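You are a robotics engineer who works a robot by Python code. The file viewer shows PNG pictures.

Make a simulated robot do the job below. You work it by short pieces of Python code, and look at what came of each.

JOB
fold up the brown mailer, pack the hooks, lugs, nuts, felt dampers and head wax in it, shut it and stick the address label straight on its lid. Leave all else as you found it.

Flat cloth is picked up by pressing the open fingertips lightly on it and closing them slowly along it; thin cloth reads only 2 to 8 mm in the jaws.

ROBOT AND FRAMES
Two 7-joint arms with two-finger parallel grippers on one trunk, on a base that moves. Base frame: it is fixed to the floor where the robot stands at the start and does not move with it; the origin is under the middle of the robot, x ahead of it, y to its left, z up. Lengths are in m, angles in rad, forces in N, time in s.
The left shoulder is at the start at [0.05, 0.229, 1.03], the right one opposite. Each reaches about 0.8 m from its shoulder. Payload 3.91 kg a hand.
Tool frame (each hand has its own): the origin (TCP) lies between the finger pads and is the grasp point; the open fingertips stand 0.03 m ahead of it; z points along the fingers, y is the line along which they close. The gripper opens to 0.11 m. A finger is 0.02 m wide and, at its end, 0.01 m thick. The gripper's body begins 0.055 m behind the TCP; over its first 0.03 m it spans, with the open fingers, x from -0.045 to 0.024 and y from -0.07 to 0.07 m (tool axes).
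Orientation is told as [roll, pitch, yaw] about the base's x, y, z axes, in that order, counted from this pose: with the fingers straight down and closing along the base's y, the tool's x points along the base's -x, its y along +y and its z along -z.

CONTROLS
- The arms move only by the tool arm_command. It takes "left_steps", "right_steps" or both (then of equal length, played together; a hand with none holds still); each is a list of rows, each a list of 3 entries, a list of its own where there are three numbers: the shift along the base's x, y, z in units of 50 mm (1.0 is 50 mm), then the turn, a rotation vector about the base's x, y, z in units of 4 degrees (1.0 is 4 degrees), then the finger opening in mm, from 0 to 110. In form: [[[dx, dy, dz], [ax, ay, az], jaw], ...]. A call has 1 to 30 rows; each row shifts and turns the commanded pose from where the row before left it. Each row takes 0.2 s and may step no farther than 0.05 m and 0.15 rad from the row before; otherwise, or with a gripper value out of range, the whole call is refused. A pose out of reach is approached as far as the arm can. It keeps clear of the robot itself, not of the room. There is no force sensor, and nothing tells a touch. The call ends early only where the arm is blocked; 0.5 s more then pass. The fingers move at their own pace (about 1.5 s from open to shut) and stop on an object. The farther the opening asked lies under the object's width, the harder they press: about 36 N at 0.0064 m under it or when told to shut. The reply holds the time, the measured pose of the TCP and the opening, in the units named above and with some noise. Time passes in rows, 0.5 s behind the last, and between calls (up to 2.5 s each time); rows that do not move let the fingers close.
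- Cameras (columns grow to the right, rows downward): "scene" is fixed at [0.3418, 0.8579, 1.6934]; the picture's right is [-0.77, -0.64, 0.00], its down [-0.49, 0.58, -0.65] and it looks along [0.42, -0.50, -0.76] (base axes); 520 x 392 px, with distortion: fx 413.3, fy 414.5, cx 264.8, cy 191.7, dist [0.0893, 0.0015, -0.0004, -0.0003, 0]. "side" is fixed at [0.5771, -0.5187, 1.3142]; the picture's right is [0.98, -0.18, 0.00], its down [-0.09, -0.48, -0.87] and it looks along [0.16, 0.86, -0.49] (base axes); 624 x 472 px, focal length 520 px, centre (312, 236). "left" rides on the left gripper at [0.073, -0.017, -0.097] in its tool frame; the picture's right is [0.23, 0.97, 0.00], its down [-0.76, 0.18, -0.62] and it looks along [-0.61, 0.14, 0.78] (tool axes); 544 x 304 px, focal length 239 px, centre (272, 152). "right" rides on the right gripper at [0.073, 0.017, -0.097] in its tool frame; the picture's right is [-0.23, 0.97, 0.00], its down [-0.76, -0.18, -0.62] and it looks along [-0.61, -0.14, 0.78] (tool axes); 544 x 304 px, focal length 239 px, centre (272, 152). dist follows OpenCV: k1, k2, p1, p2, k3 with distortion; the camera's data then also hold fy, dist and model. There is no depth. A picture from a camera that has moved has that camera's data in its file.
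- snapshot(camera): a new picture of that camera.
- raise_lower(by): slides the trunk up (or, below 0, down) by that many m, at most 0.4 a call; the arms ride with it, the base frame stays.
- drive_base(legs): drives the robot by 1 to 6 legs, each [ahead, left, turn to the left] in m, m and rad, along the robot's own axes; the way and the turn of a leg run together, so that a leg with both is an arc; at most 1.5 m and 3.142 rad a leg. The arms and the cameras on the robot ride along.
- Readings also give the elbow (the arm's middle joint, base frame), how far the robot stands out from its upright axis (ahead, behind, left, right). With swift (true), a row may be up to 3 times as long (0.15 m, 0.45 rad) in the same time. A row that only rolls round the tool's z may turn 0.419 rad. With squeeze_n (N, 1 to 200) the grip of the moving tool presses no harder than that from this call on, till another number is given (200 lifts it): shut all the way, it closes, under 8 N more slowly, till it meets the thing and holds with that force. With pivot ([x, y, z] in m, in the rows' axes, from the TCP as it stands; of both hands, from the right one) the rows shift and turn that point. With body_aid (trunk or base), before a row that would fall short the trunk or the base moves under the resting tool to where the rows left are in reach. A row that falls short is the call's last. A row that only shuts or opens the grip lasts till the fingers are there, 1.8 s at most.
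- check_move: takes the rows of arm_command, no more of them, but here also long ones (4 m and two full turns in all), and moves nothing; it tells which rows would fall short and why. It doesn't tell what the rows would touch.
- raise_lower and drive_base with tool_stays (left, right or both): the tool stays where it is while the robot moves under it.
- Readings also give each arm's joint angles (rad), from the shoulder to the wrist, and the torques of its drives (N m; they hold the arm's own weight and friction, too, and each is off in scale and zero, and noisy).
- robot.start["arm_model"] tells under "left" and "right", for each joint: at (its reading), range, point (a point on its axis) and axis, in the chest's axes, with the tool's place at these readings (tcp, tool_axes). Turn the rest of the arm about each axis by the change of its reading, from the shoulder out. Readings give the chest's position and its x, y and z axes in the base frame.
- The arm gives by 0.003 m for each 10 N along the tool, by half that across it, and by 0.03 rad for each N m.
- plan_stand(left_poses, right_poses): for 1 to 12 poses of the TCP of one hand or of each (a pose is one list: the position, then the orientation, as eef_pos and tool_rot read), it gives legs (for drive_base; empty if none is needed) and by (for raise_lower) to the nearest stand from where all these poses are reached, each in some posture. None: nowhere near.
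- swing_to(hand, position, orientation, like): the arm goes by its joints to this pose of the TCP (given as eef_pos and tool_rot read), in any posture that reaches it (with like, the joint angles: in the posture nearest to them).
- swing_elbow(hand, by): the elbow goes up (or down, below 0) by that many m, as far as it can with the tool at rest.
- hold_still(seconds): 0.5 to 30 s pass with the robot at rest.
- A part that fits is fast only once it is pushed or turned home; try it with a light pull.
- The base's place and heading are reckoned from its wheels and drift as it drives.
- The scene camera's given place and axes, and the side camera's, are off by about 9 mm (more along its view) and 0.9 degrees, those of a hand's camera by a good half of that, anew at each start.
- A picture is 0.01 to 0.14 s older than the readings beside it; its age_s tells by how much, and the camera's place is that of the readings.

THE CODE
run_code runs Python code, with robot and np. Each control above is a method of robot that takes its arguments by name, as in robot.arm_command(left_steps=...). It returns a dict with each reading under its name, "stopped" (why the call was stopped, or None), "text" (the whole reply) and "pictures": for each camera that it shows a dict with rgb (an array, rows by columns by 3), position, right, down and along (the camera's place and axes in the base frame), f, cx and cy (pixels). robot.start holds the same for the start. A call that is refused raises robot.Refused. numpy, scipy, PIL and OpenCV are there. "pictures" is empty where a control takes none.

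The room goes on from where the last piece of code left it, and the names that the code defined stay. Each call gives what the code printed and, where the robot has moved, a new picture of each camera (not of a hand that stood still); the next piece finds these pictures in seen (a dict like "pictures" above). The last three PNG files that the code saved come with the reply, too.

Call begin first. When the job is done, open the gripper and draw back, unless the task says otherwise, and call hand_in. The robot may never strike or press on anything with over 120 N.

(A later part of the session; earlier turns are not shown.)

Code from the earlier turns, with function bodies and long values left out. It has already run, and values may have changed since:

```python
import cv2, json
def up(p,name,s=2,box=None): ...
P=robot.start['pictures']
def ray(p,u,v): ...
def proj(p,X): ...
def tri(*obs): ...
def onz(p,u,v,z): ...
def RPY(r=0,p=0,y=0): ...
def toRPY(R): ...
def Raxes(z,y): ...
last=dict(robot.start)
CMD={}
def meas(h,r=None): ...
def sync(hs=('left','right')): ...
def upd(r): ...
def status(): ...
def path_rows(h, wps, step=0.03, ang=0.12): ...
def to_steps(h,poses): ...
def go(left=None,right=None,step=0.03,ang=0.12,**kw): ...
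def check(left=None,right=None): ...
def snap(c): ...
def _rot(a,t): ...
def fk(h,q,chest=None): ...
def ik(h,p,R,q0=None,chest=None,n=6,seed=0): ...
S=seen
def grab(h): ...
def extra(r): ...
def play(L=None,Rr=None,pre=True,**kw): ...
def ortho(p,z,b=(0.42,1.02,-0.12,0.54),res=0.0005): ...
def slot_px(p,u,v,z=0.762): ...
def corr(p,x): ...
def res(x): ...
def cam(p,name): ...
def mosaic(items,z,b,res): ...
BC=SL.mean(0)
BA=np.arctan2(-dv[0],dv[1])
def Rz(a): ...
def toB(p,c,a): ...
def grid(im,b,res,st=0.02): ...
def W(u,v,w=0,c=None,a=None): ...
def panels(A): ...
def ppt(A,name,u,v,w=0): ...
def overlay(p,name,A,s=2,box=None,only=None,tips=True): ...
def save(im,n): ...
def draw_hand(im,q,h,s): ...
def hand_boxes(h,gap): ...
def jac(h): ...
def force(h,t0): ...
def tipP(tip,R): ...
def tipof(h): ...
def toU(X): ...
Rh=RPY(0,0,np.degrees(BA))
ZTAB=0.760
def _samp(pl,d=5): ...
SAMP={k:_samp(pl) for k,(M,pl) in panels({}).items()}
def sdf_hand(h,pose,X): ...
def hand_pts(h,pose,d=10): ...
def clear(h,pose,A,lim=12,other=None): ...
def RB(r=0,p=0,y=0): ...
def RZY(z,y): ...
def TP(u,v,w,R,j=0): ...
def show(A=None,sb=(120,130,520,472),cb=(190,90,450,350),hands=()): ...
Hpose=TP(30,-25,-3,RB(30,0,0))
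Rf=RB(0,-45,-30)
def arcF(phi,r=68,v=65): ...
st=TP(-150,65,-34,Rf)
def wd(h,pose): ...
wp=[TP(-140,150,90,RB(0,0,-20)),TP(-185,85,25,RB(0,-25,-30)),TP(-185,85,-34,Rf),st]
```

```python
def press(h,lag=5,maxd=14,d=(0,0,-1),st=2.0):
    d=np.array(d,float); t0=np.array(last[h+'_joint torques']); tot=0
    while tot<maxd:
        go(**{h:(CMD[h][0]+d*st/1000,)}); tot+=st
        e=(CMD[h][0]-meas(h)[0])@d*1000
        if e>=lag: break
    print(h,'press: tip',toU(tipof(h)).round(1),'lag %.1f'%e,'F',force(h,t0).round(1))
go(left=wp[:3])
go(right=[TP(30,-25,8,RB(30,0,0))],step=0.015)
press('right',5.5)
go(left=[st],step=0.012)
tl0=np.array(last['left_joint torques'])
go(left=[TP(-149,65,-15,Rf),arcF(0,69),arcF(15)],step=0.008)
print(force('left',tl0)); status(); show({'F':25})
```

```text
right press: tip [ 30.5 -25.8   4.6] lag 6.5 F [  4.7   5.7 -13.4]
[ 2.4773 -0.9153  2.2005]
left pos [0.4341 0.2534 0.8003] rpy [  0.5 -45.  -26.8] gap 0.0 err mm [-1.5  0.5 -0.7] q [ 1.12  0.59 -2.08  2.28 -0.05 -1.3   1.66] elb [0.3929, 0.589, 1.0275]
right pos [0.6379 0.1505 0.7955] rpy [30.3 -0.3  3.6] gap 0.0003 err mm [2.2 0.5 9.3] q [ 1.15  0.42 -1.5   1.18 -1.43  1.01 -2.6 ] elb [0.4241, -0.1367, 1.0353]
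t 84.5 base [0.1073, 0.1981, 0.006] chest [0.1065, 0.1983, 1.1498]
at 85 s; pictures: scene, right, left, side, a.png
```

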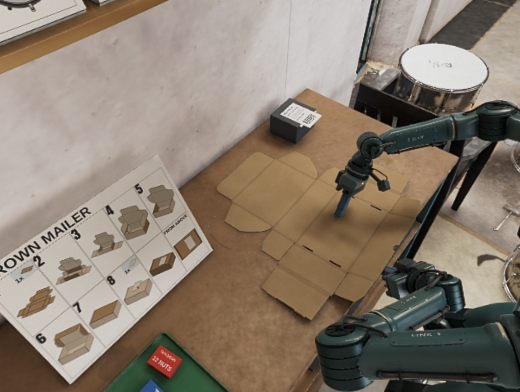

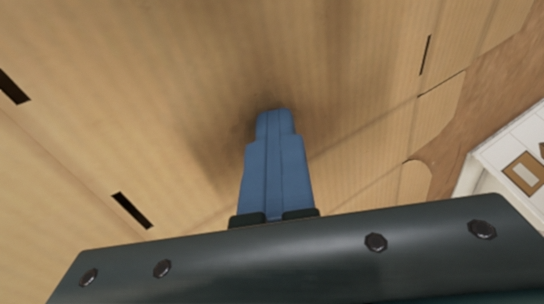

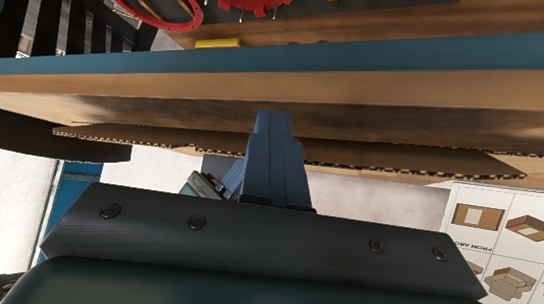

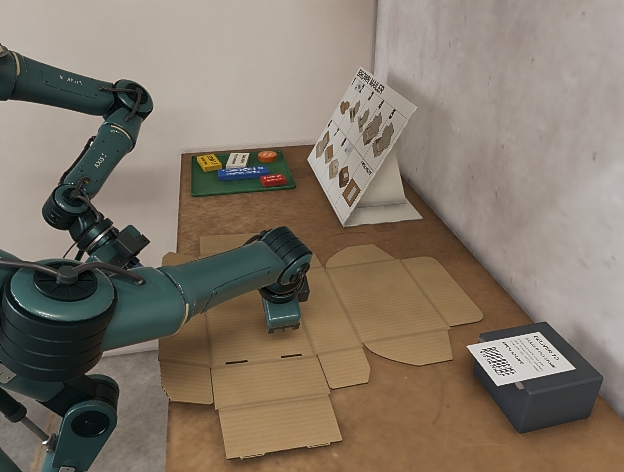

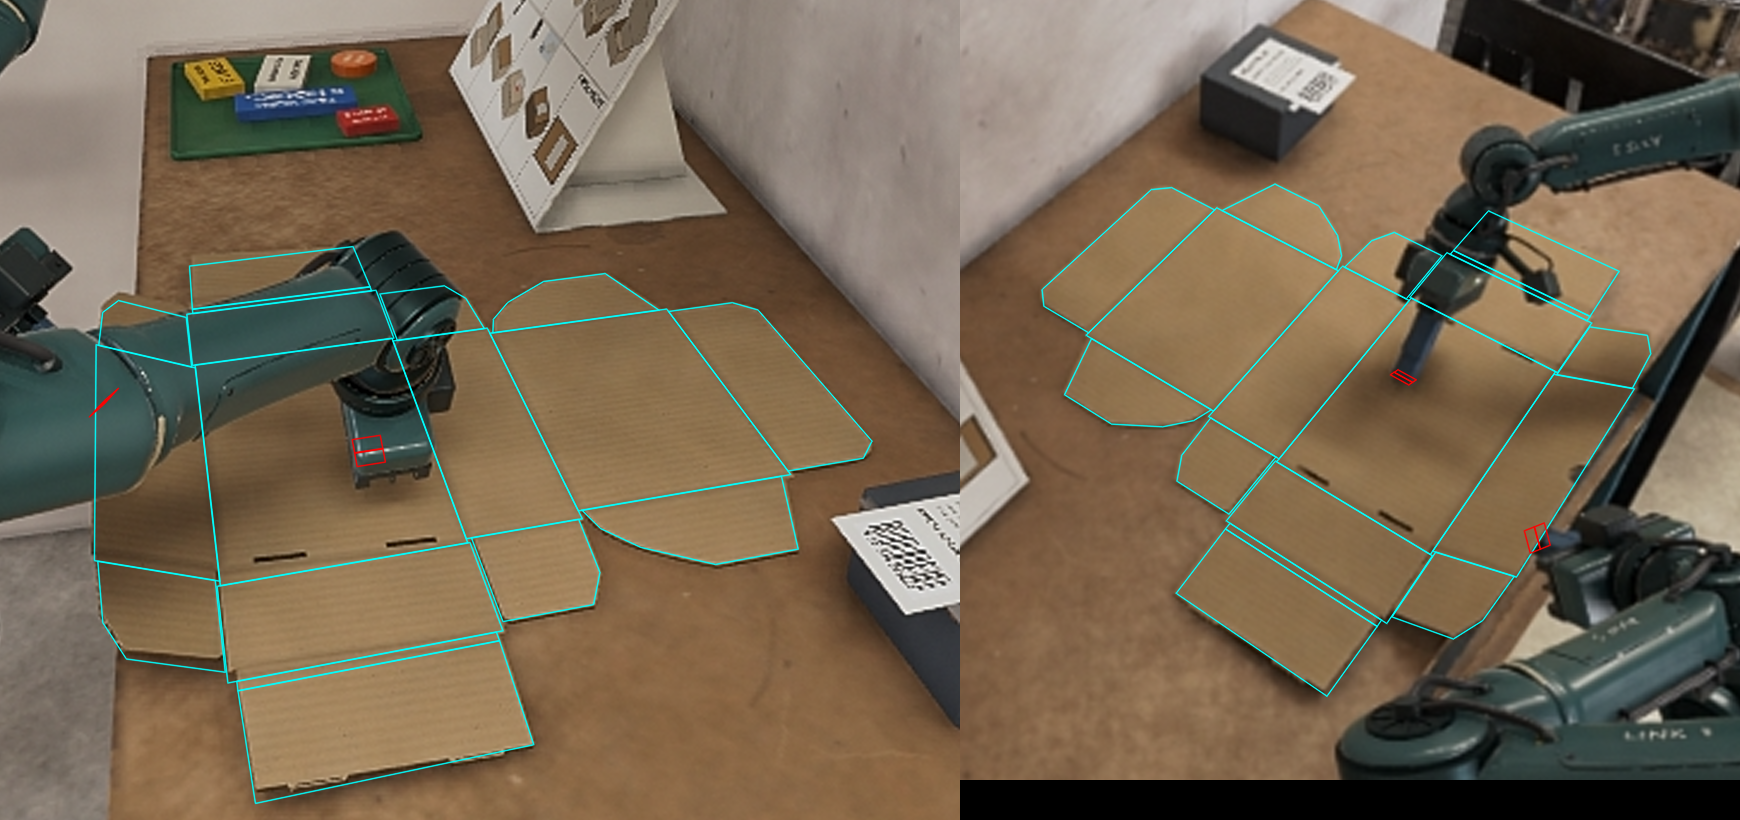

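```python
go(right=(CMD['right'][0]+[0,0,-.003],))
for phi in (30,45,60,75):
    go(left=[arcF(phi-7.5),arcF(phi)],step=0.01)
    print(phi,force('left',tl0).round(1),toU(tipof('left')).round(1),toU(tipof('right')).round(1),((meas('left')[0]-CMD['left'][0])*1000).round(1))
show({'F':85})
```

```text
30 [ 3.  -1.3  1.6] [-139.6   64.    34.8] [ 32.8 -26.9   5.7] [-1.6 -1.1  0.8]
45 [ 4.8 -1.6  3.5] [-130.2   66.    46.9] [ 32.9 -26.7   5.9] [-3.2  0.8 -1.2]
60 [ 6.  -1.3  4.4] [-114.9   65.7   58.7] [ 33.2 -24.9   6.3] [-1.9  0.6 -0.1]
75 [ 8.4 -2.1  3.2] [-99.4  65.6  65.1] [ 33.4 -24.7   6.3] [-2.7  0.5 -0.5]
at 88 s; pictures: scene, left, side, a.png
```

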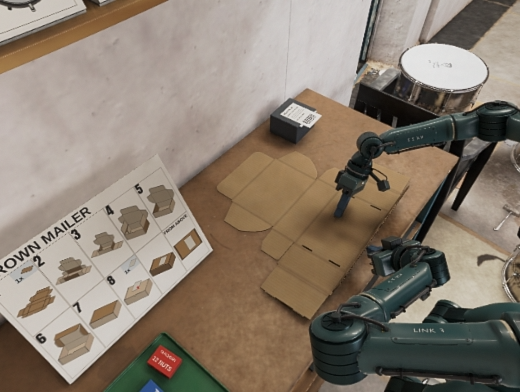

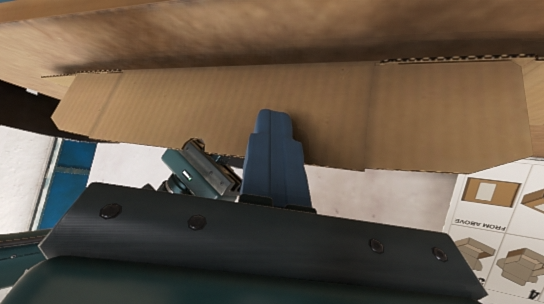

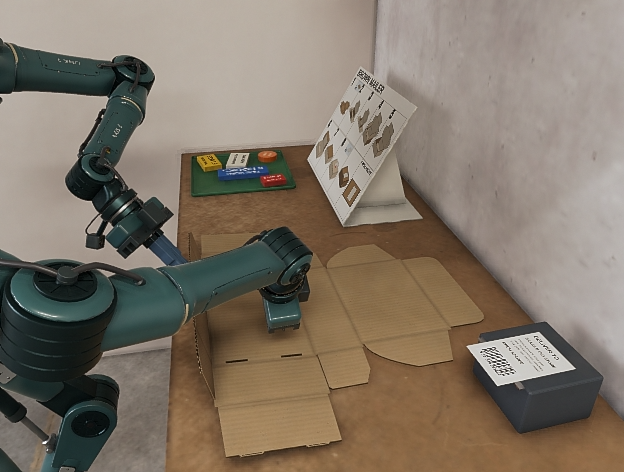

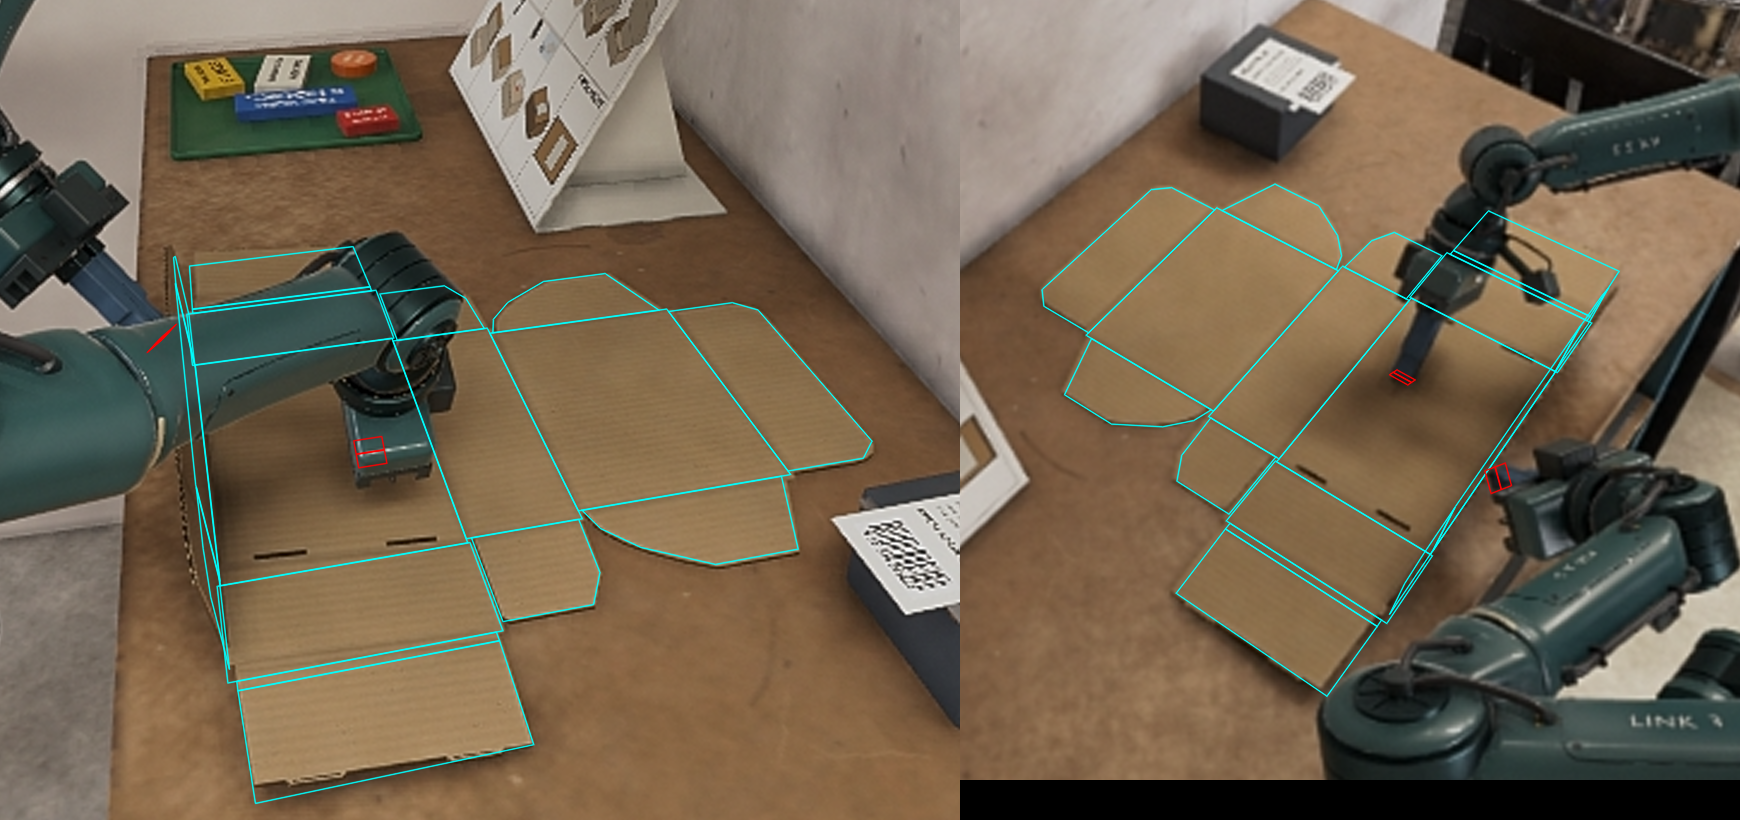

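```python
for phi in (90,100,110):
    go(left=[arcF(phi-5,64),arcF(phi,63)],step=0.01)
    print(phi,force('left',tl0).round(1),toU(tipof('left')).round(1),toU(tipof('right')).round(1),((meas('left')[0]-CMD['left'][0])*1000).round(1))
p=snap('side'); a=overlay(p,'side',{'F':117},4,(150,220,350,460),only=['F','FR','base'])
go(left=[arcF(phi,63) for phi in (100,90,80,70,60,50)]+[arcF(45,85)],step=0.01)
p=snap('side'); b=overlay(p,'side',{'F':80},4,(150,220,350,460),only=['F','FR','base'])
save(np.hstack([a,b]),'a.png'); print(force('left',tl0))
```

```text
90 [10.3 -3.6  1.7] [-83.1  64.8  63.5] [ 34.2 -23.9   4.2] [-3.9 -0.3  0.6]
100 [10.9 -3.3  1.3] [-69.8  64.6  62.6] [ 34.6 -23.8   4. ] [-1.7 -0.5  0.6]
110 [10.5 -4.1  1. ] [-61.   64.3  60.5] [ 34.8 -23.7   3.9] [-3.4 -0.8  1.4]
[ 1.7735 -0.7289 -2.5117]
at 94 s; pictures: scene, right, left, side, a.png
```

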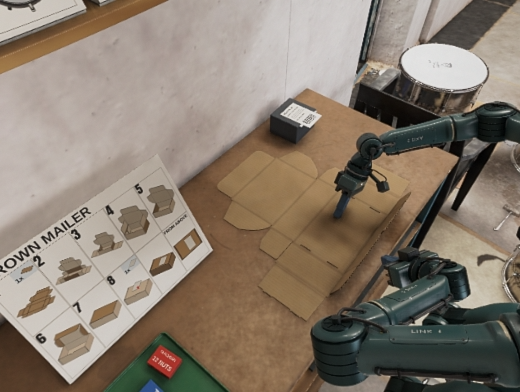

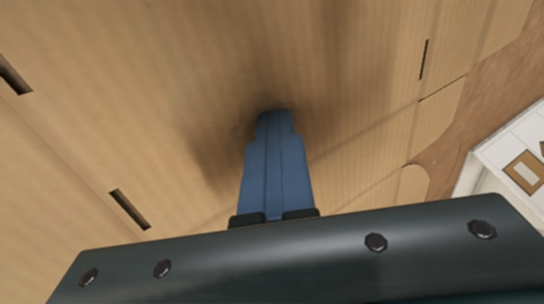

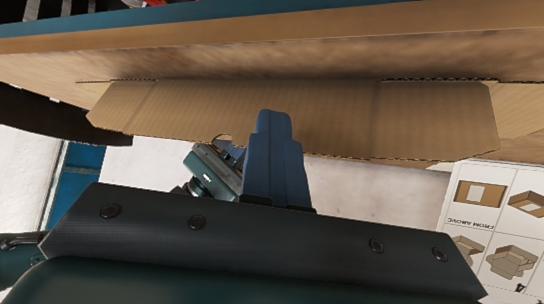

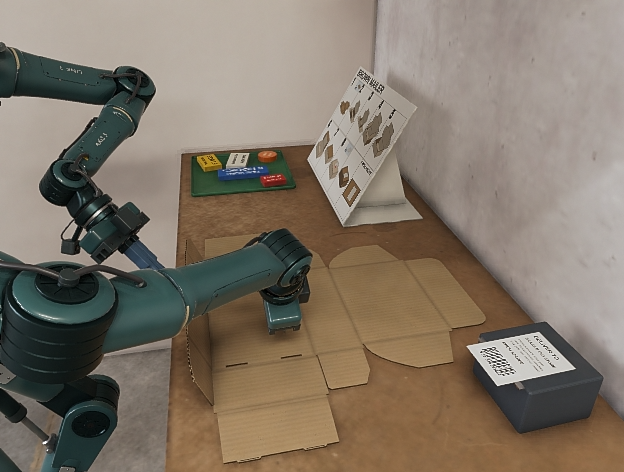

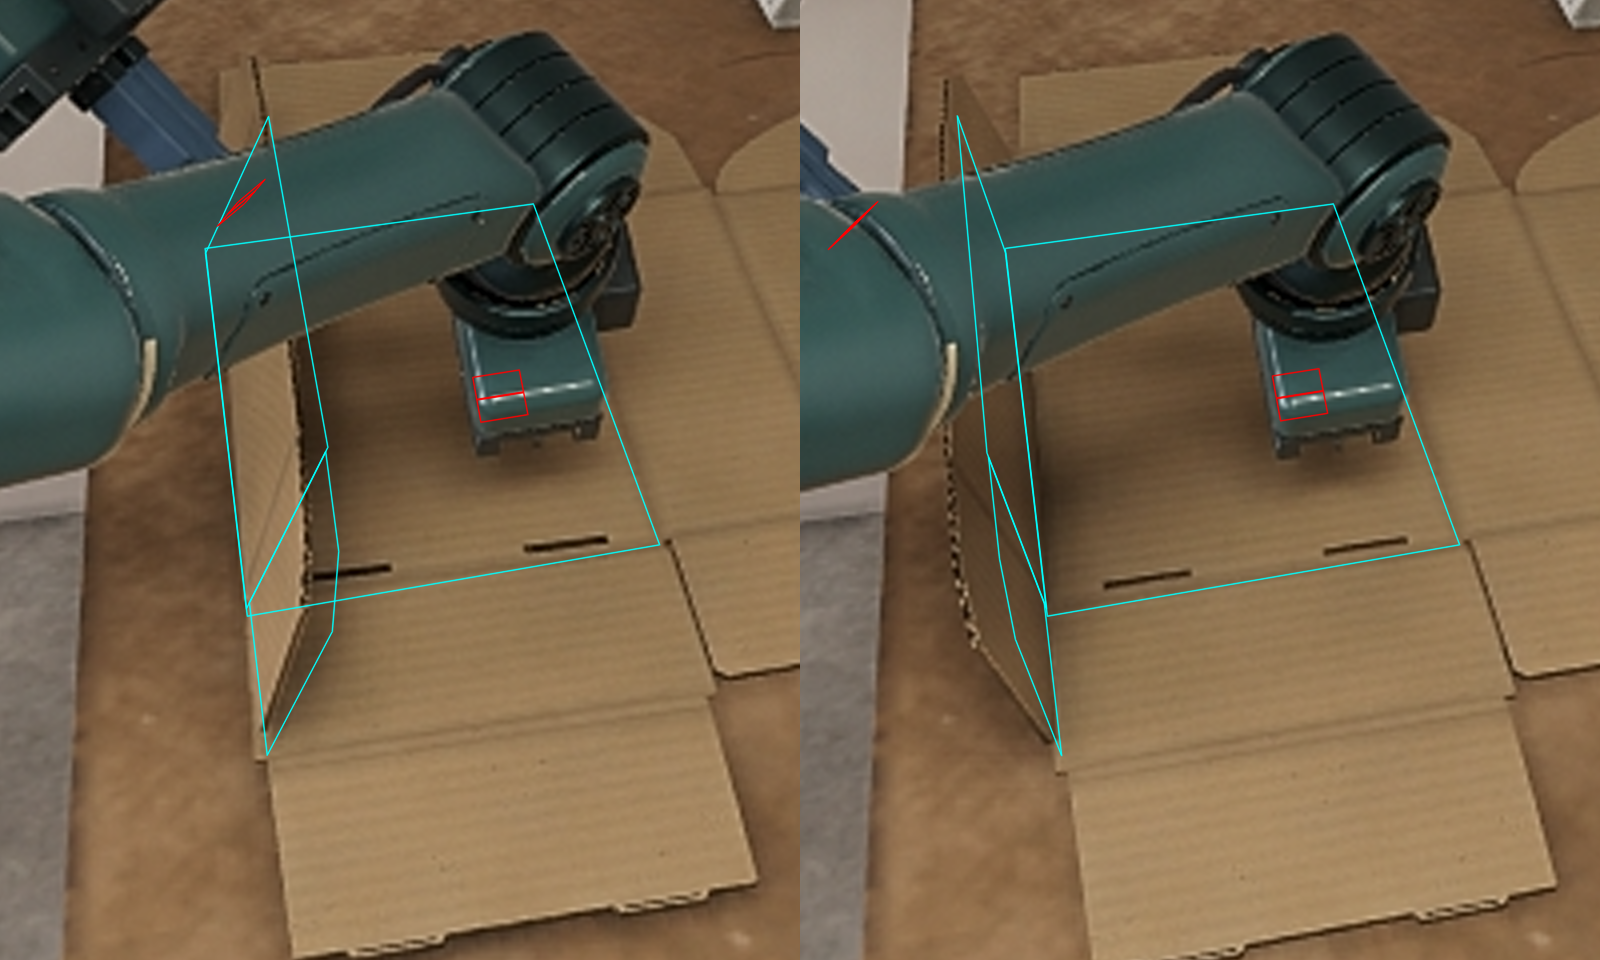

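```python
from scipy.ndimage import gaussian_filter, map_coordinates
from scipy.optimize import minimize
BC0=BC.copy(); BA0=BA
def hp(p):
    g=np.log(p['rgb'].astype(float)[...,:2].mean(-1)+20); return gaussian_filter(g,0.8)-gaussian_filter(g,3.5)
def okmask(p):
    im=p['rgb'].astype(float); m=(im[...,0]>im[...,2]*1.15)&(im[...,0]>im[...,1]*1.02)
    m=cv2.morphologyEx(m.astype(np.uint8),cv2.MORPH_CLOSE,np.ones((3,3),np.uint8))
    return cv2.erode(m,np.ones((7,7),np.uint8)).astype(float)
TPL={n:hp(P[n]) for n in ('side','scene')}
def samp(im,uv): return map_coordinates(im,[uv[:,1]-.5,uv[:,0]-.5],order=1,mode='nearest')
def track(regs=((-70,75,-128,128),),cams=('side','scene'),rng=(12,12,4),apply=True):
    global BC,BA
    U=np.vstack([np.stack(np.meshgrid(np.arange(a,b,1.5),np.arange(c,d,1.5),[0.]),-1).reshape(-1,3) for a,b,c,d in regs])/1000
    D=[]
    for n in cams:
        p=snap(n); q=cam(p,n); t=samp(TPL[n],proj(q,U@Rz(BA0).T+BC0)); k=abs(t)>0.025
        D.append((q,hp(p),okmask(p),U[k],t[k]))
    def sc(x):
        s=0
        for q,im,m,u,t in D:
            uv=proj(q,u@Rz(BA+np.radians(x[2])).T+BC+[x[0]/1000,x[1]/1000,0]); s+=(np.clip(samp(im,uv),-.25,.25)*samp(m,uv)*np.clip(t,-.25,.25)).sum()
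        return -s
    G=[(a,b,c) for a in np.arange(-rng[0],rng[0]+1,3) for b in np.arange(-rng[1],rng[1]+1,3) for c in np.arange(-rng[2],rng[2]+.1,1)]
    x=min(G,key=sc); r=minimize(sc,x,method='Nelder-Mead',options=dict(initial_simplex=np.array(x)+np.vstack([np.zeros(3),np.diag([1.5,1.5,.5])]),xatol=.05))
    ref=sum((np.clip(t,-.25,.25)**2).sum() for *_,t in D)
    print('track shift',r.x.round(2),'score %.2f'%(-r.fun/ref))
    if apply: BC=BC+[r.x[0]/1000,r.x[1]/1000,0]; BA=BA+np.radians(r.x[2]); print('BC',BC,'BA %.2f'%np.degrees(BA))
track(((-70,75,-290,290),(80,390,-200,200)))
Rf=RB(0,-45,-30)
for phi in (70,100,120,135):
    print(phi,clear('left',arcF(phi,62,45),{'F':phi+8},other=CMD['right']),clear('right',tuple(CMD['right']),{'F':phi+8}))
show({'F':73})
```

```text
track shift [ 3.71  2.73 -1.7 ] score 0.64
BC [0.6069 0.1907 0.7622] BA 2.01
70 ['F:f+ -2'] ['base:f- -4', 'table -8']
100 ['F:f+ 1'] ['base:f- -4', 'table -8']
120 ['F:f+ 4'] ['base:f- -4', 'table -8']
135 ['F:f+ 4'] ['base:f- -4', 'table -8']
at 94 s; pictures: a.png
```

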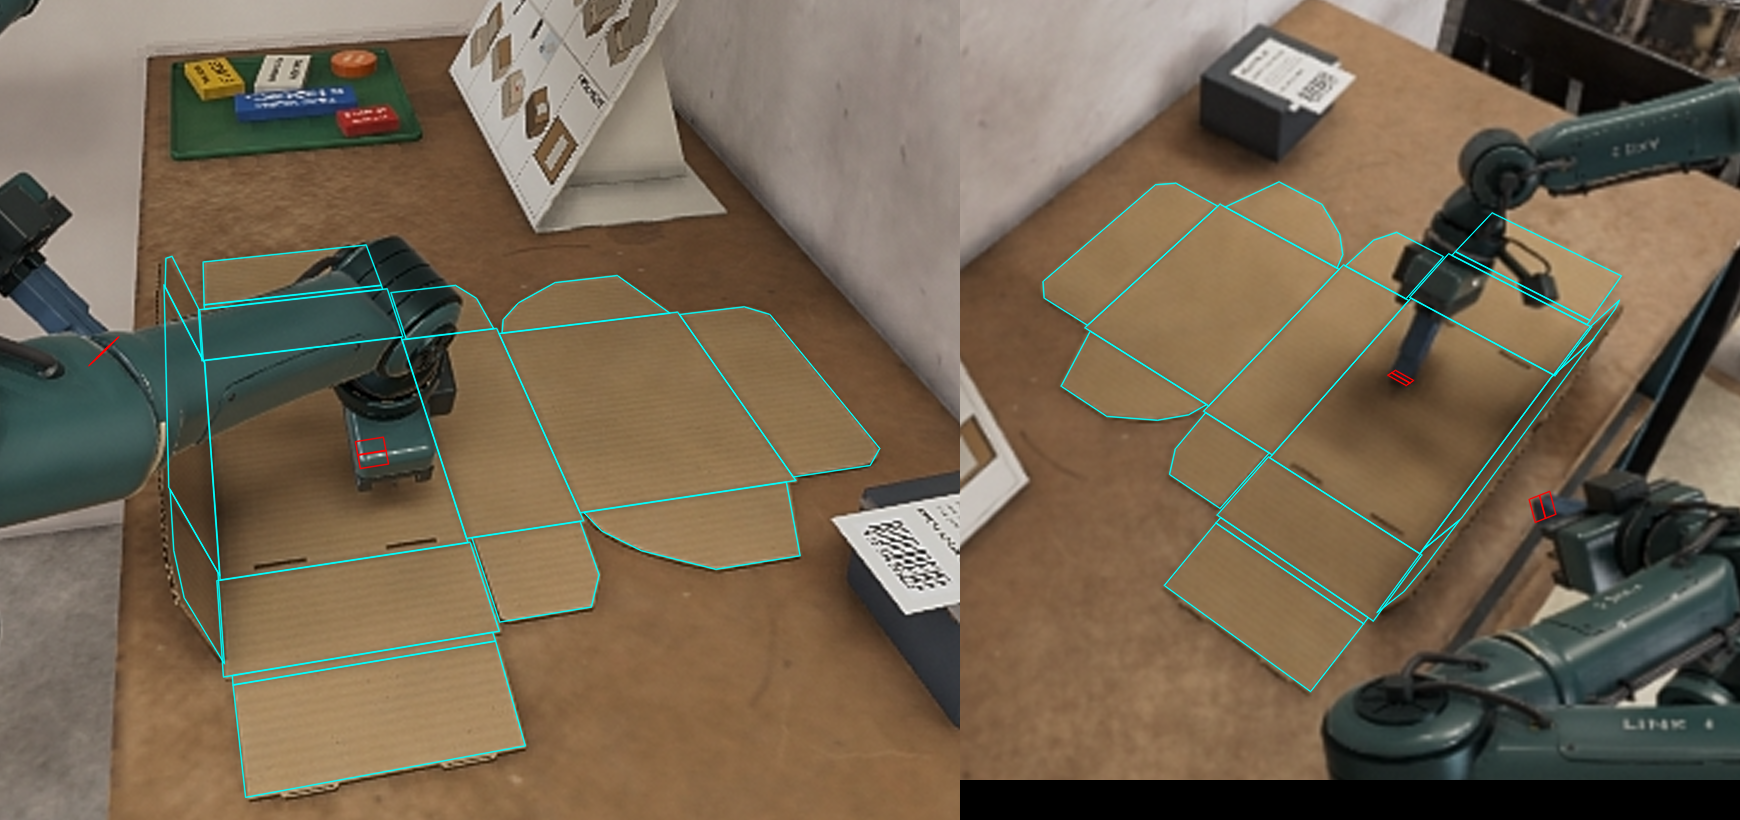

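```python
go(left=[arcF(45,85,40),arcF(55,64,40)],step=0.015)
go(left=[arcF(phi,62,40) for phi in range(60,131,10)],step=0.01)
print(force('left',tl0).round(1),toU(tipof('left')).round(1),toU(tipof('right')).round(1))
robot.hold_still(seconds=2)
p=snap('side'); a=overlay(p,'side',{'F':133},4,(150,220,350,460),only=['F','FR','base'])
print(force('left',tl0).round(1))
go(left=[arcF(phi,62,40) for phi in (120,110,100,90,80,70,60)]+[arcF(50,85,40)],step=0.012)
p=snap('side'); b=overlay(p,'side',{'F':88},4,(150,220,350,460),only=['F','FR','base'])
save(np.hstack([a,b]),'a.png'); print(force('left',tl0))
```

```text
[13.8 -5.3 -1.6] [-42.6  40.6  49.7] [ 31.8 -25.7   5.2]
[13.8 -5.3 -1.6]
[ 3.4517 -2.9114 -2.3565]
at 103 s; pictures: scene, left, side, a.png
```

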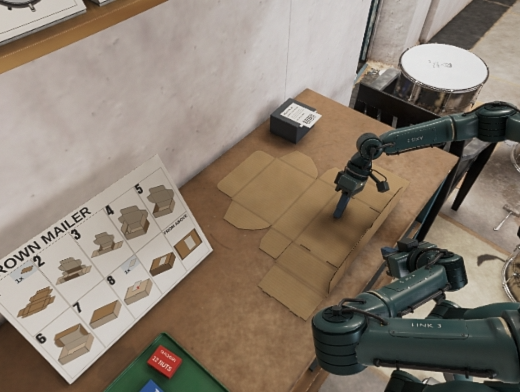

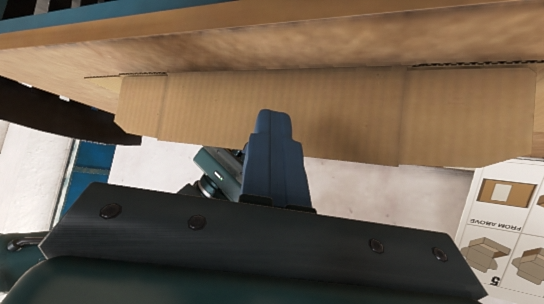

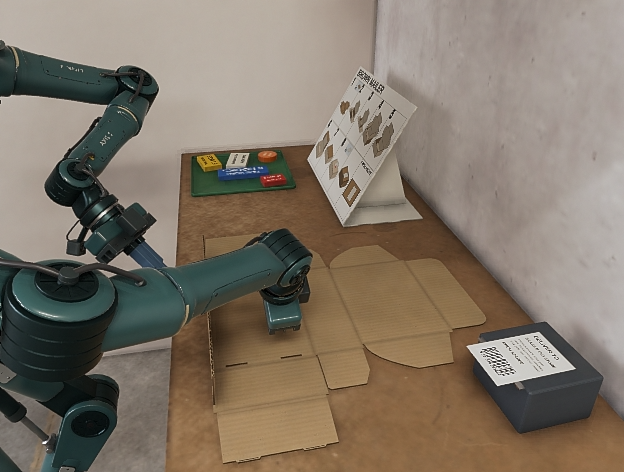

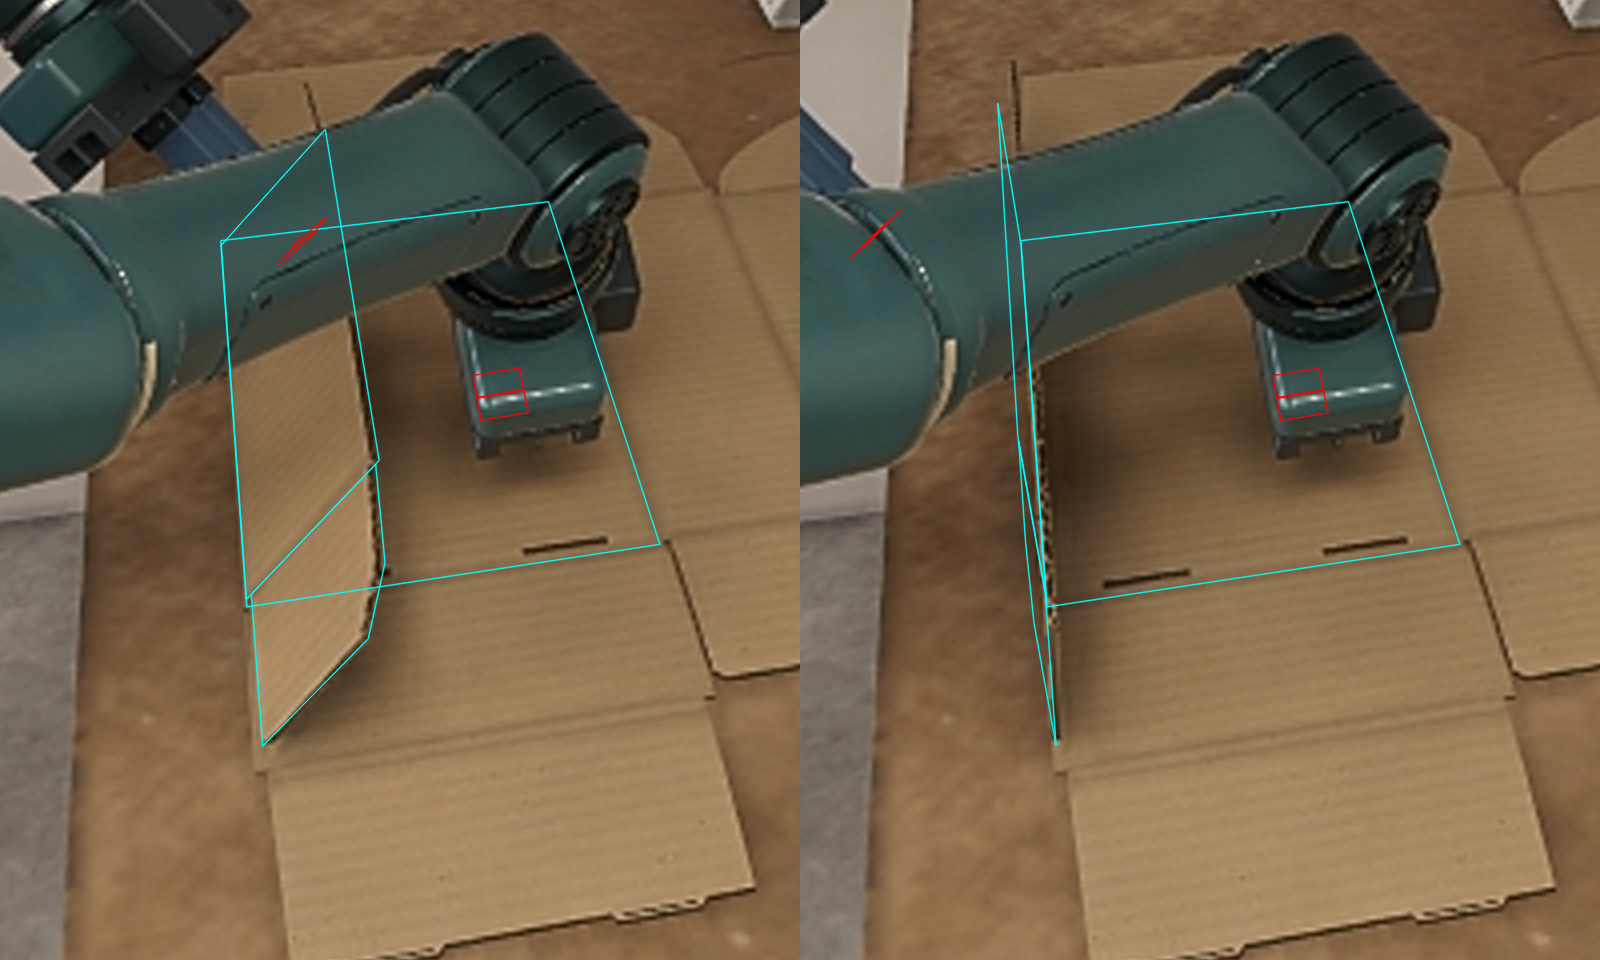

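```python
A={'F':92}
go(right=[TP(30,-25,40,RB(30,0,0)),TP(40,-200,150,RB(10,0,-20))])
track(((-70,75,-290,290),(80,390,-200,200)),rng=(3,3,1))
Rp=RB(0,0,-90)
go(left=[TP(-130,40,100,RB(0,-30,-40)),TP(-79,0,120,Rp,36)])
go(left=[TP(-79,0,30,Rp,36)],step=0.02)
status(); show(A,hands=('left',))
```

```text
track shift [-0.9  -0.39 -0.25] score 0.68
BC [0.606  0.1903 0.7622] BA 1.77
left pos [0.5263 0.1896 0.8228] rpy [ -0.1  -0.3 -88.3] gap 0.0359 err mm [-0.8  1.7  0.6] q [ 1.51  0.16 -1.96  1.56  1.52 -1.16 -0.12] elb [0.4617, 0.4582, 1.1325]
right pos [ 0.6528 -0.0132  0.9418] rpy [ 10.2  -0.1 -18. ] gap 0.0003 err mm [ 0.5 -0.5  0.1] q [ 1.51  0.74 -1.56  1.44 -1.52  1.38 -2.13] elb [0.4029, -0.2239, 1.1423]
t 109.4 base [0.1073, 0.1981, 0.006] chest [0.1084, 0.1994, 1.1558]
at 109 s; pictures: scene, right, left, side, a.png, left.png
```

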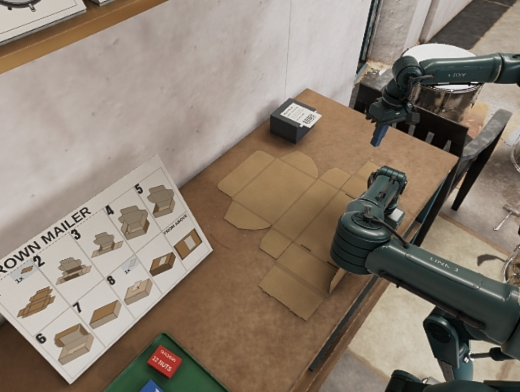

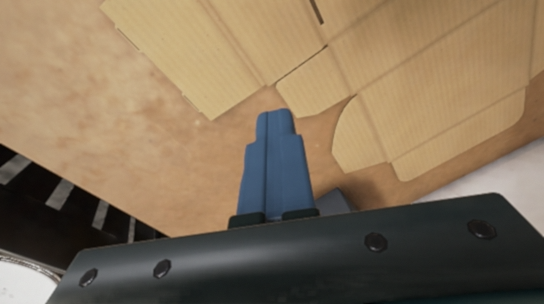

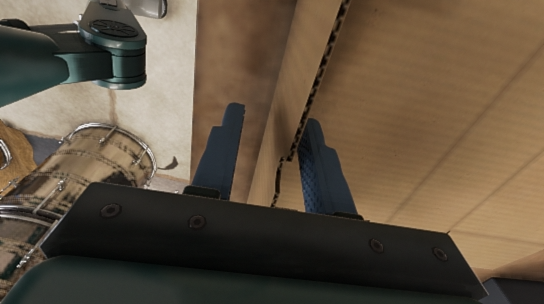

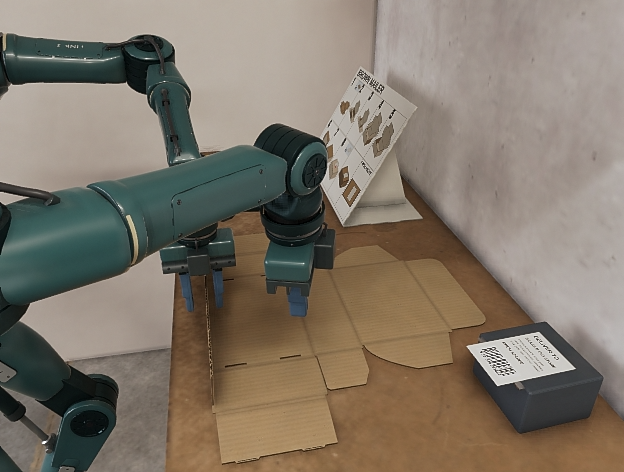

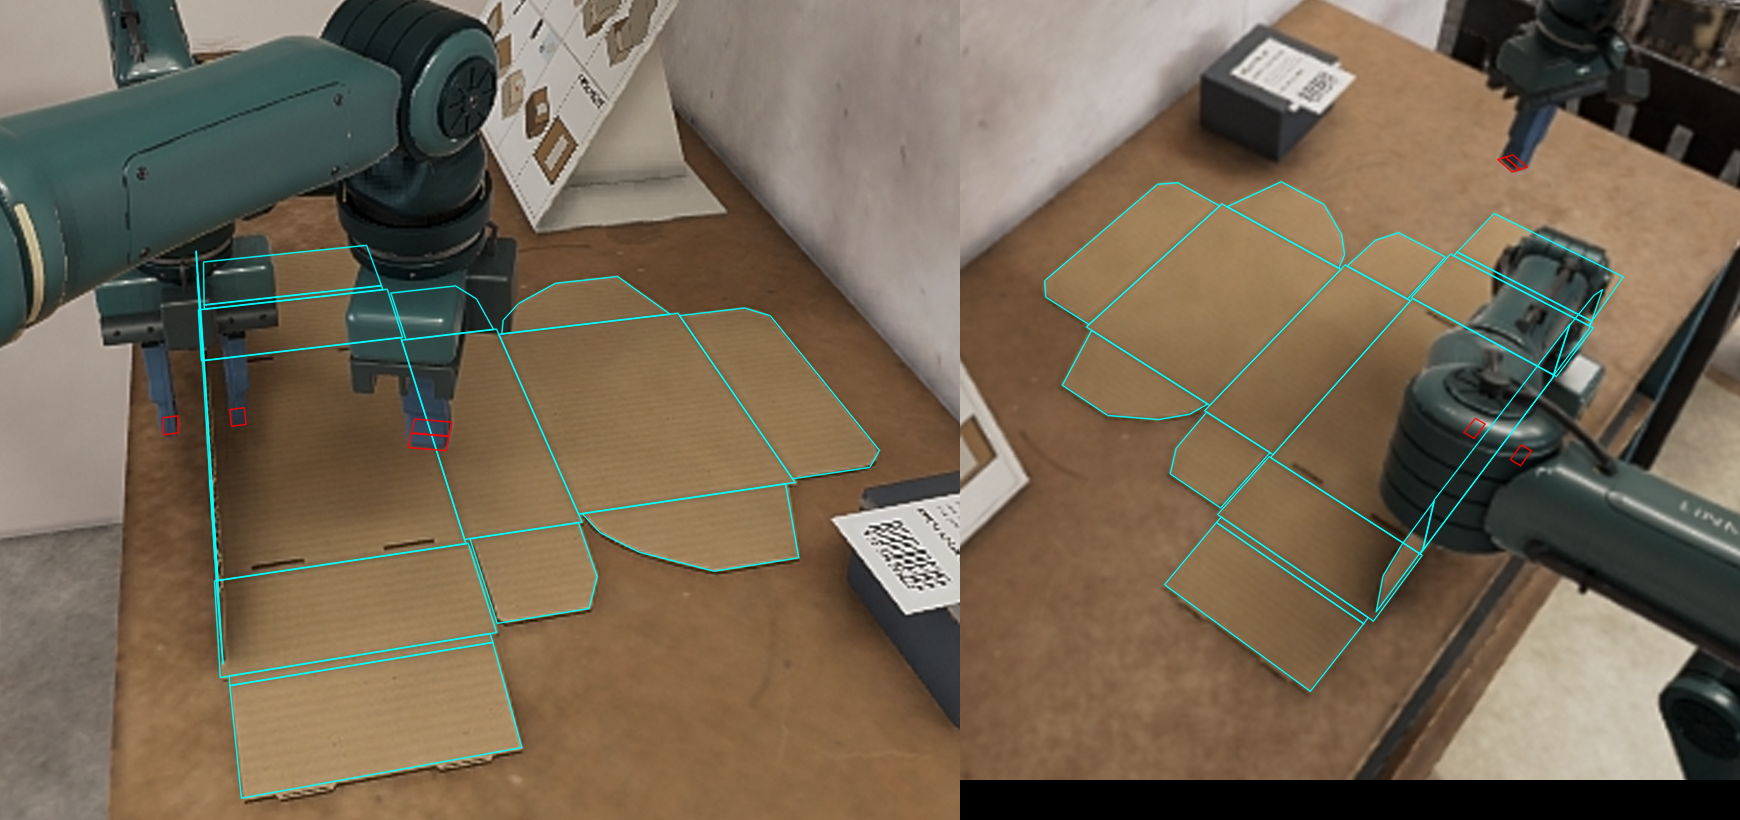

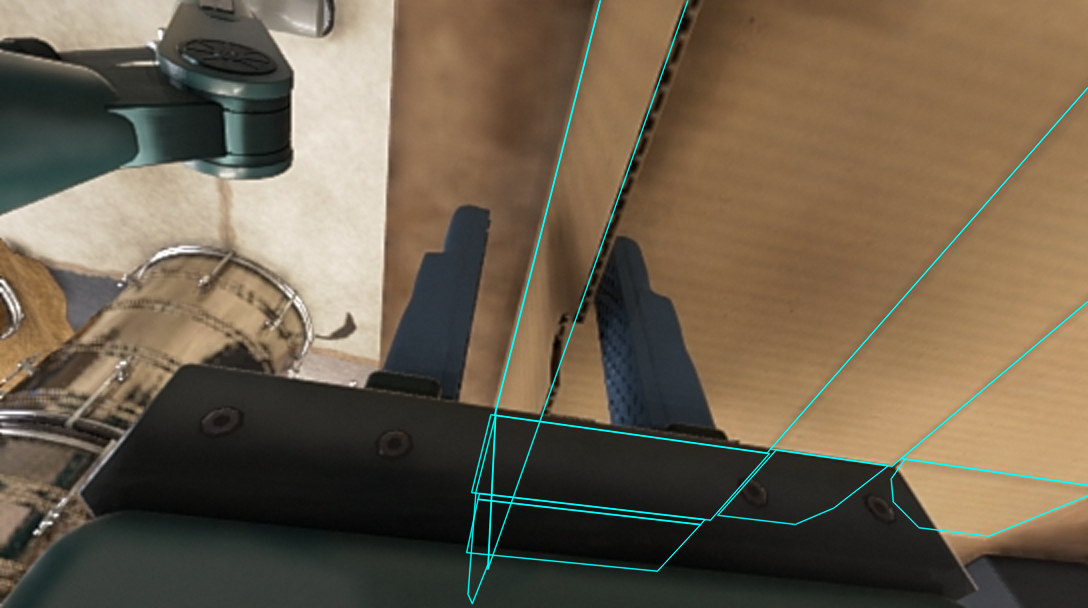

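```python
go(left=[TP(-77.5,0,30,Rp,36)])
go(left=[(None,None,8)]); go(left=[(None,None,0)])
print('gap',last['left_finger_gap'])
BC=BC+[-0.04,0,0]; BA=np.radians(0.9); Rp=RB(0,0,-90)
go(left=[TP(-77.5,0,40,Rp,0),TP(-77.5,0,100,Rp,0)],step=0.012)
Rr=RB(0,68,-102)
check(right=[TP(100,-260,120,RB(0,35,-70)),TP(120,-250,60,Rr),TP(133,-118,16,Rr),TP(110,-118,50,Rr),TP(66,-118,56,Rr)])
status(); show(None)
```

```text
gap 0.0028
every row is in reach
left pos [0.4866 0.1905 0.8942] rpy [ -0.2  -0.3 -89.3] gap 0.0027 err mm [-1.9  1.4  2. ] q [ 1.63  0.22 -1.87  1.79  1.57 -1.27  0.  ] elb [0.4618, 0.478, 1.1689]
right pos [ 0.6529 -0.0132  0.9418] rpy [ 10.2  -0.1 -18. ] gap 0.0003 err mm [ 0.6 -0.5  0.1] q [ 1.51  0.74 -1.56  1.44 -1.52  1.38 -2.13] elb [0.4029, -0.2239, 1.1423]
t 113.5 base [0.1073, 0.1981, 0.006] chest [0.1084, 0.1994, 1.1557]
at 114 s; pictures: scene, left, side, a.png
```

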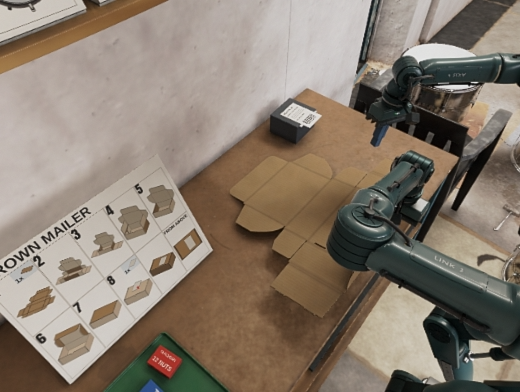

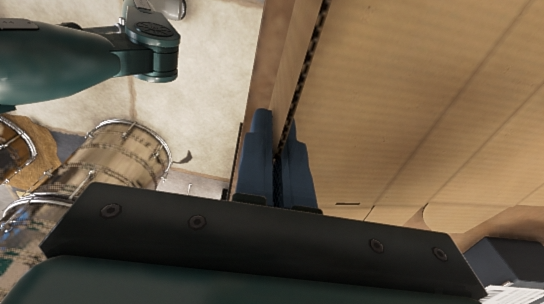

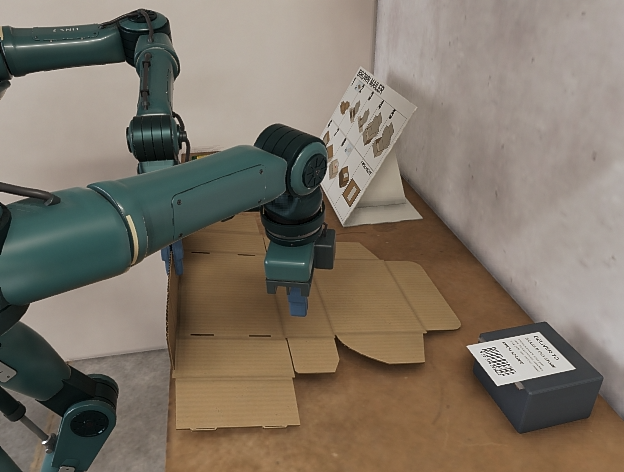

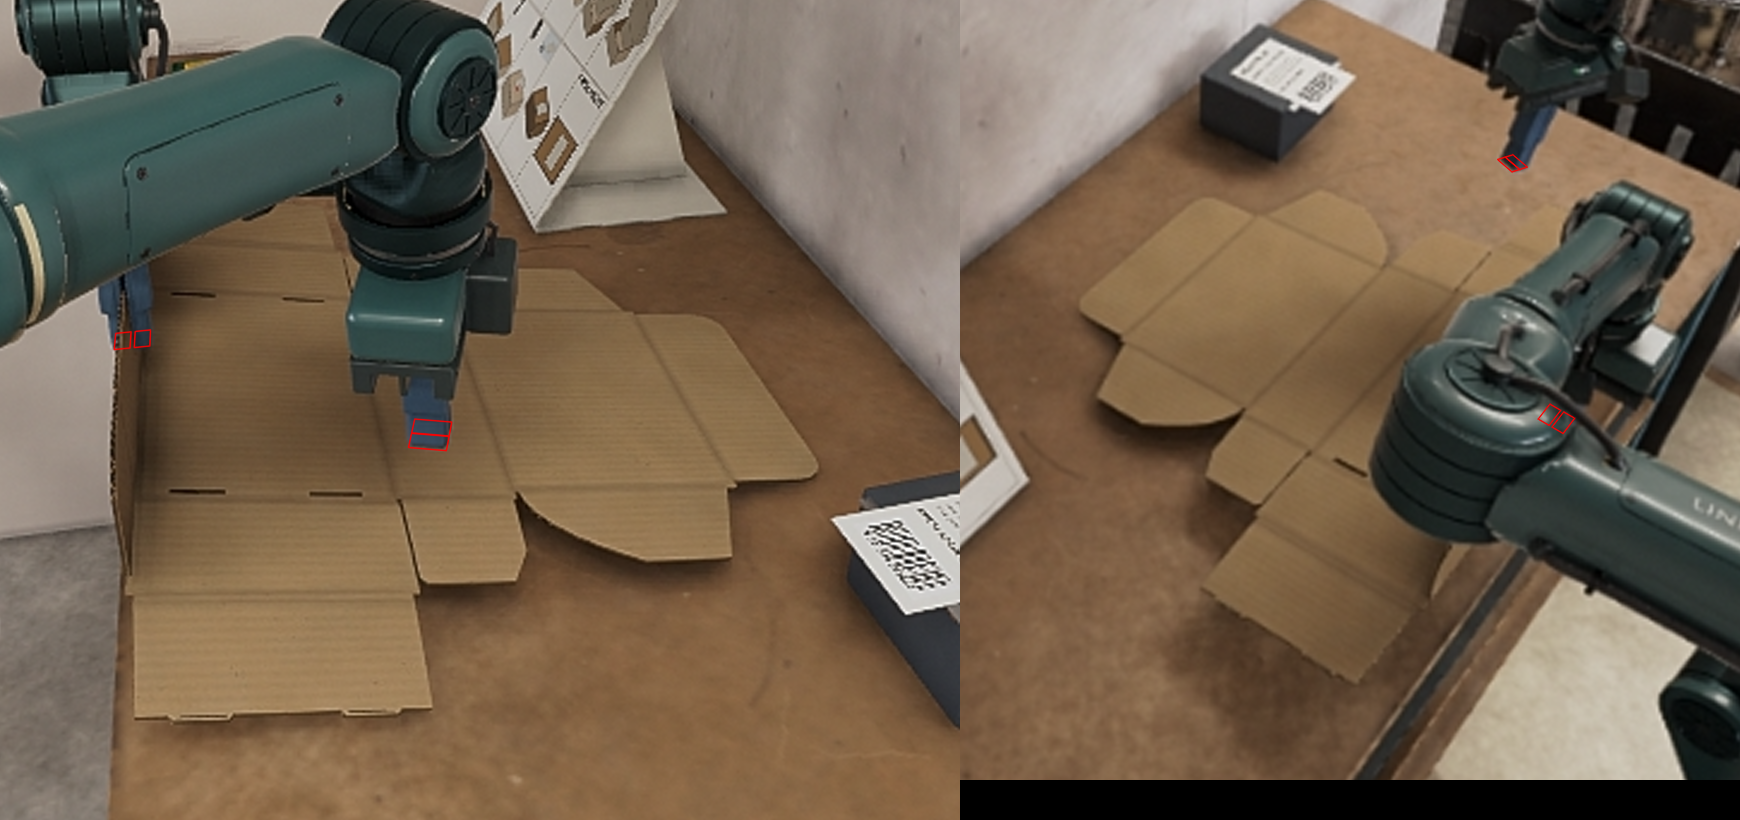

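```python
def arcB(phi,R,r=57,v=-114): return TP(78.5+r*np.cos(np.radians(phi)),v,r*np.sin(np.radians(phi)),R)
for nm,Rr in (('thin',RB(60,0,-8)),('flat',RB(0,68,-90))):
    print(nm)
    for phi in (14,30,50,70,88):
        po=arcB(phi,Rr); print(phi,wd('right',po),clear('right',po,{'F':93,'B':phi+13,'BR':20}))
Rr=RB(60,0,-8)
check(right=[TP(120,-240,100,RB(40,0,-10)),TP(135,-225,15,Rr),arcB(14,Rr),arcB(50,Rr),arcB(88,Rr)])
```

```text
thin
14 0.591 ['B:f+ -4', 'BR:F+ -6', 'WR:F+ 12', 'table 7']
30 0.579 ['B:f+ -3', 'BR:F+ -7', 'WR:F+ 7']
50 0.561 ['B:f+ -2', 'BR:F+ -6', 'WR:rail 7']
70 0.541 ['B:f+ 0', 'lid:f+ 12', 'BR:F+ -1', 'WR:rail -8']
88 0.524 ['B:f- 1', 'lid:f+ 10', 'BR:f- 1', 'WR:rail -5']
flat
14 0.629 ['B:f- -2', 'BR:F- -5', 'WR:F+ 10', 'table 7']
30 0.617 ['B:f- -2', 'BR:F- -4', 'WR:F+ 10']
50 0.599 ['B:f- -1', 'BR:F- -2']
70 0.579 ['B:f- 1', 'BR:f- 1', 'WR:cam 8']
88 0.563 ['B:f- 1', 'BR:f- 1', 'WR:F- 9']
right hand would fall short: row 2, 3, 4 (row 2: joint 7 at its end (1 is at the shoulder); short by 0.068 m and 0.244 rad; another posture of the arm reaches the last pose; with body_aid the robot looks for a place from which the rows are in reach)
at 114 s; pictures: scene, side
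```

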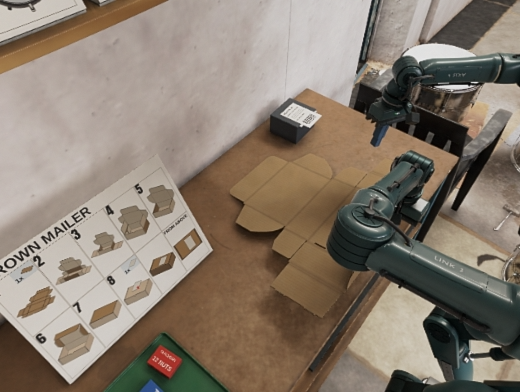

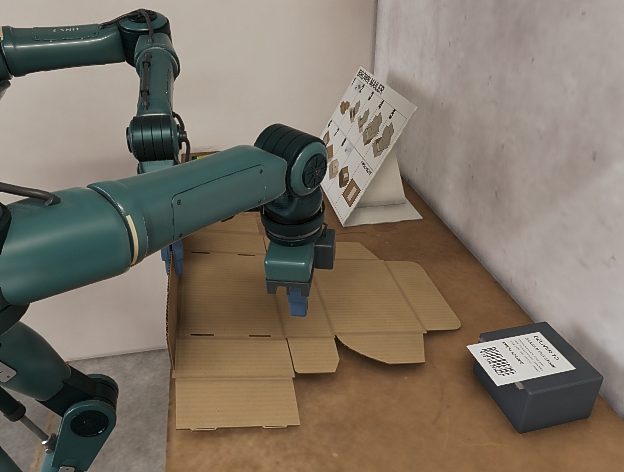

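```python
go(right=[TP(60,-260,190,RB(0,30,-70))])
r=upd(robot.raise_lower(by=-0.08,tool_stays='both')); print(extra(r),r['stopped']); sync()
piv=W(-77.5,0,0); BA=np.radians(-4); BC=piv-Rz(BA)@np.array([-0.0775,0,0])+[0.005,0,0]; Rp=RB(0,0,-90)
go(left=[TP(-77.5,0,105,Rp,0)],ang=0.03)
Rr=RB(0,68,-90)
def arcB(phi,R,r=60,v=-114): return TP(78.5+r*np.cos(np.radians(phi)),v,r*np.sin(np.radians(phi)),R)
print(wd('right',arcB(14,Rr)),wd('right',TP(140,-215,14,Rr)))
check(right=[TP(140,-230,100,RB(0,55,-90)),TP(140,-215,14,Rr),arcB(14,Rr),arcB(50,Rr),arcB(88,Rr)])
status(); show(None)
```

```text
[] None
0.582 0.607
every row is in reach
left pos [0.494  0.1889 0.8975] rpy [  0.1   0.1 -94.1] gap 0.0027 err mm [ 0.5 -0.2  0.3] q [ 1.76  0.24 -1.74  1.79  1.72 -1.41 -0.13] elb [0.4594, 0.4832, 1.1325]
right pos [ 0.6363 -0.0825  0.9794] rpy [  0.2  29.7 -69. ] gap 0.0003 err mm [-0.2  0.1 -0.4] q [ 1.61  0.83 -1.41  1.15 -1.09  1.75 -1.52] elb [0.3803, -0.2441, 1.0913]
t 118.6 base [0.1073, 0.1981, 0.006] chest [0.1071, 0.1992, 1.0773]
at 119 s; pictures: scene, right, left, side, a.png
```

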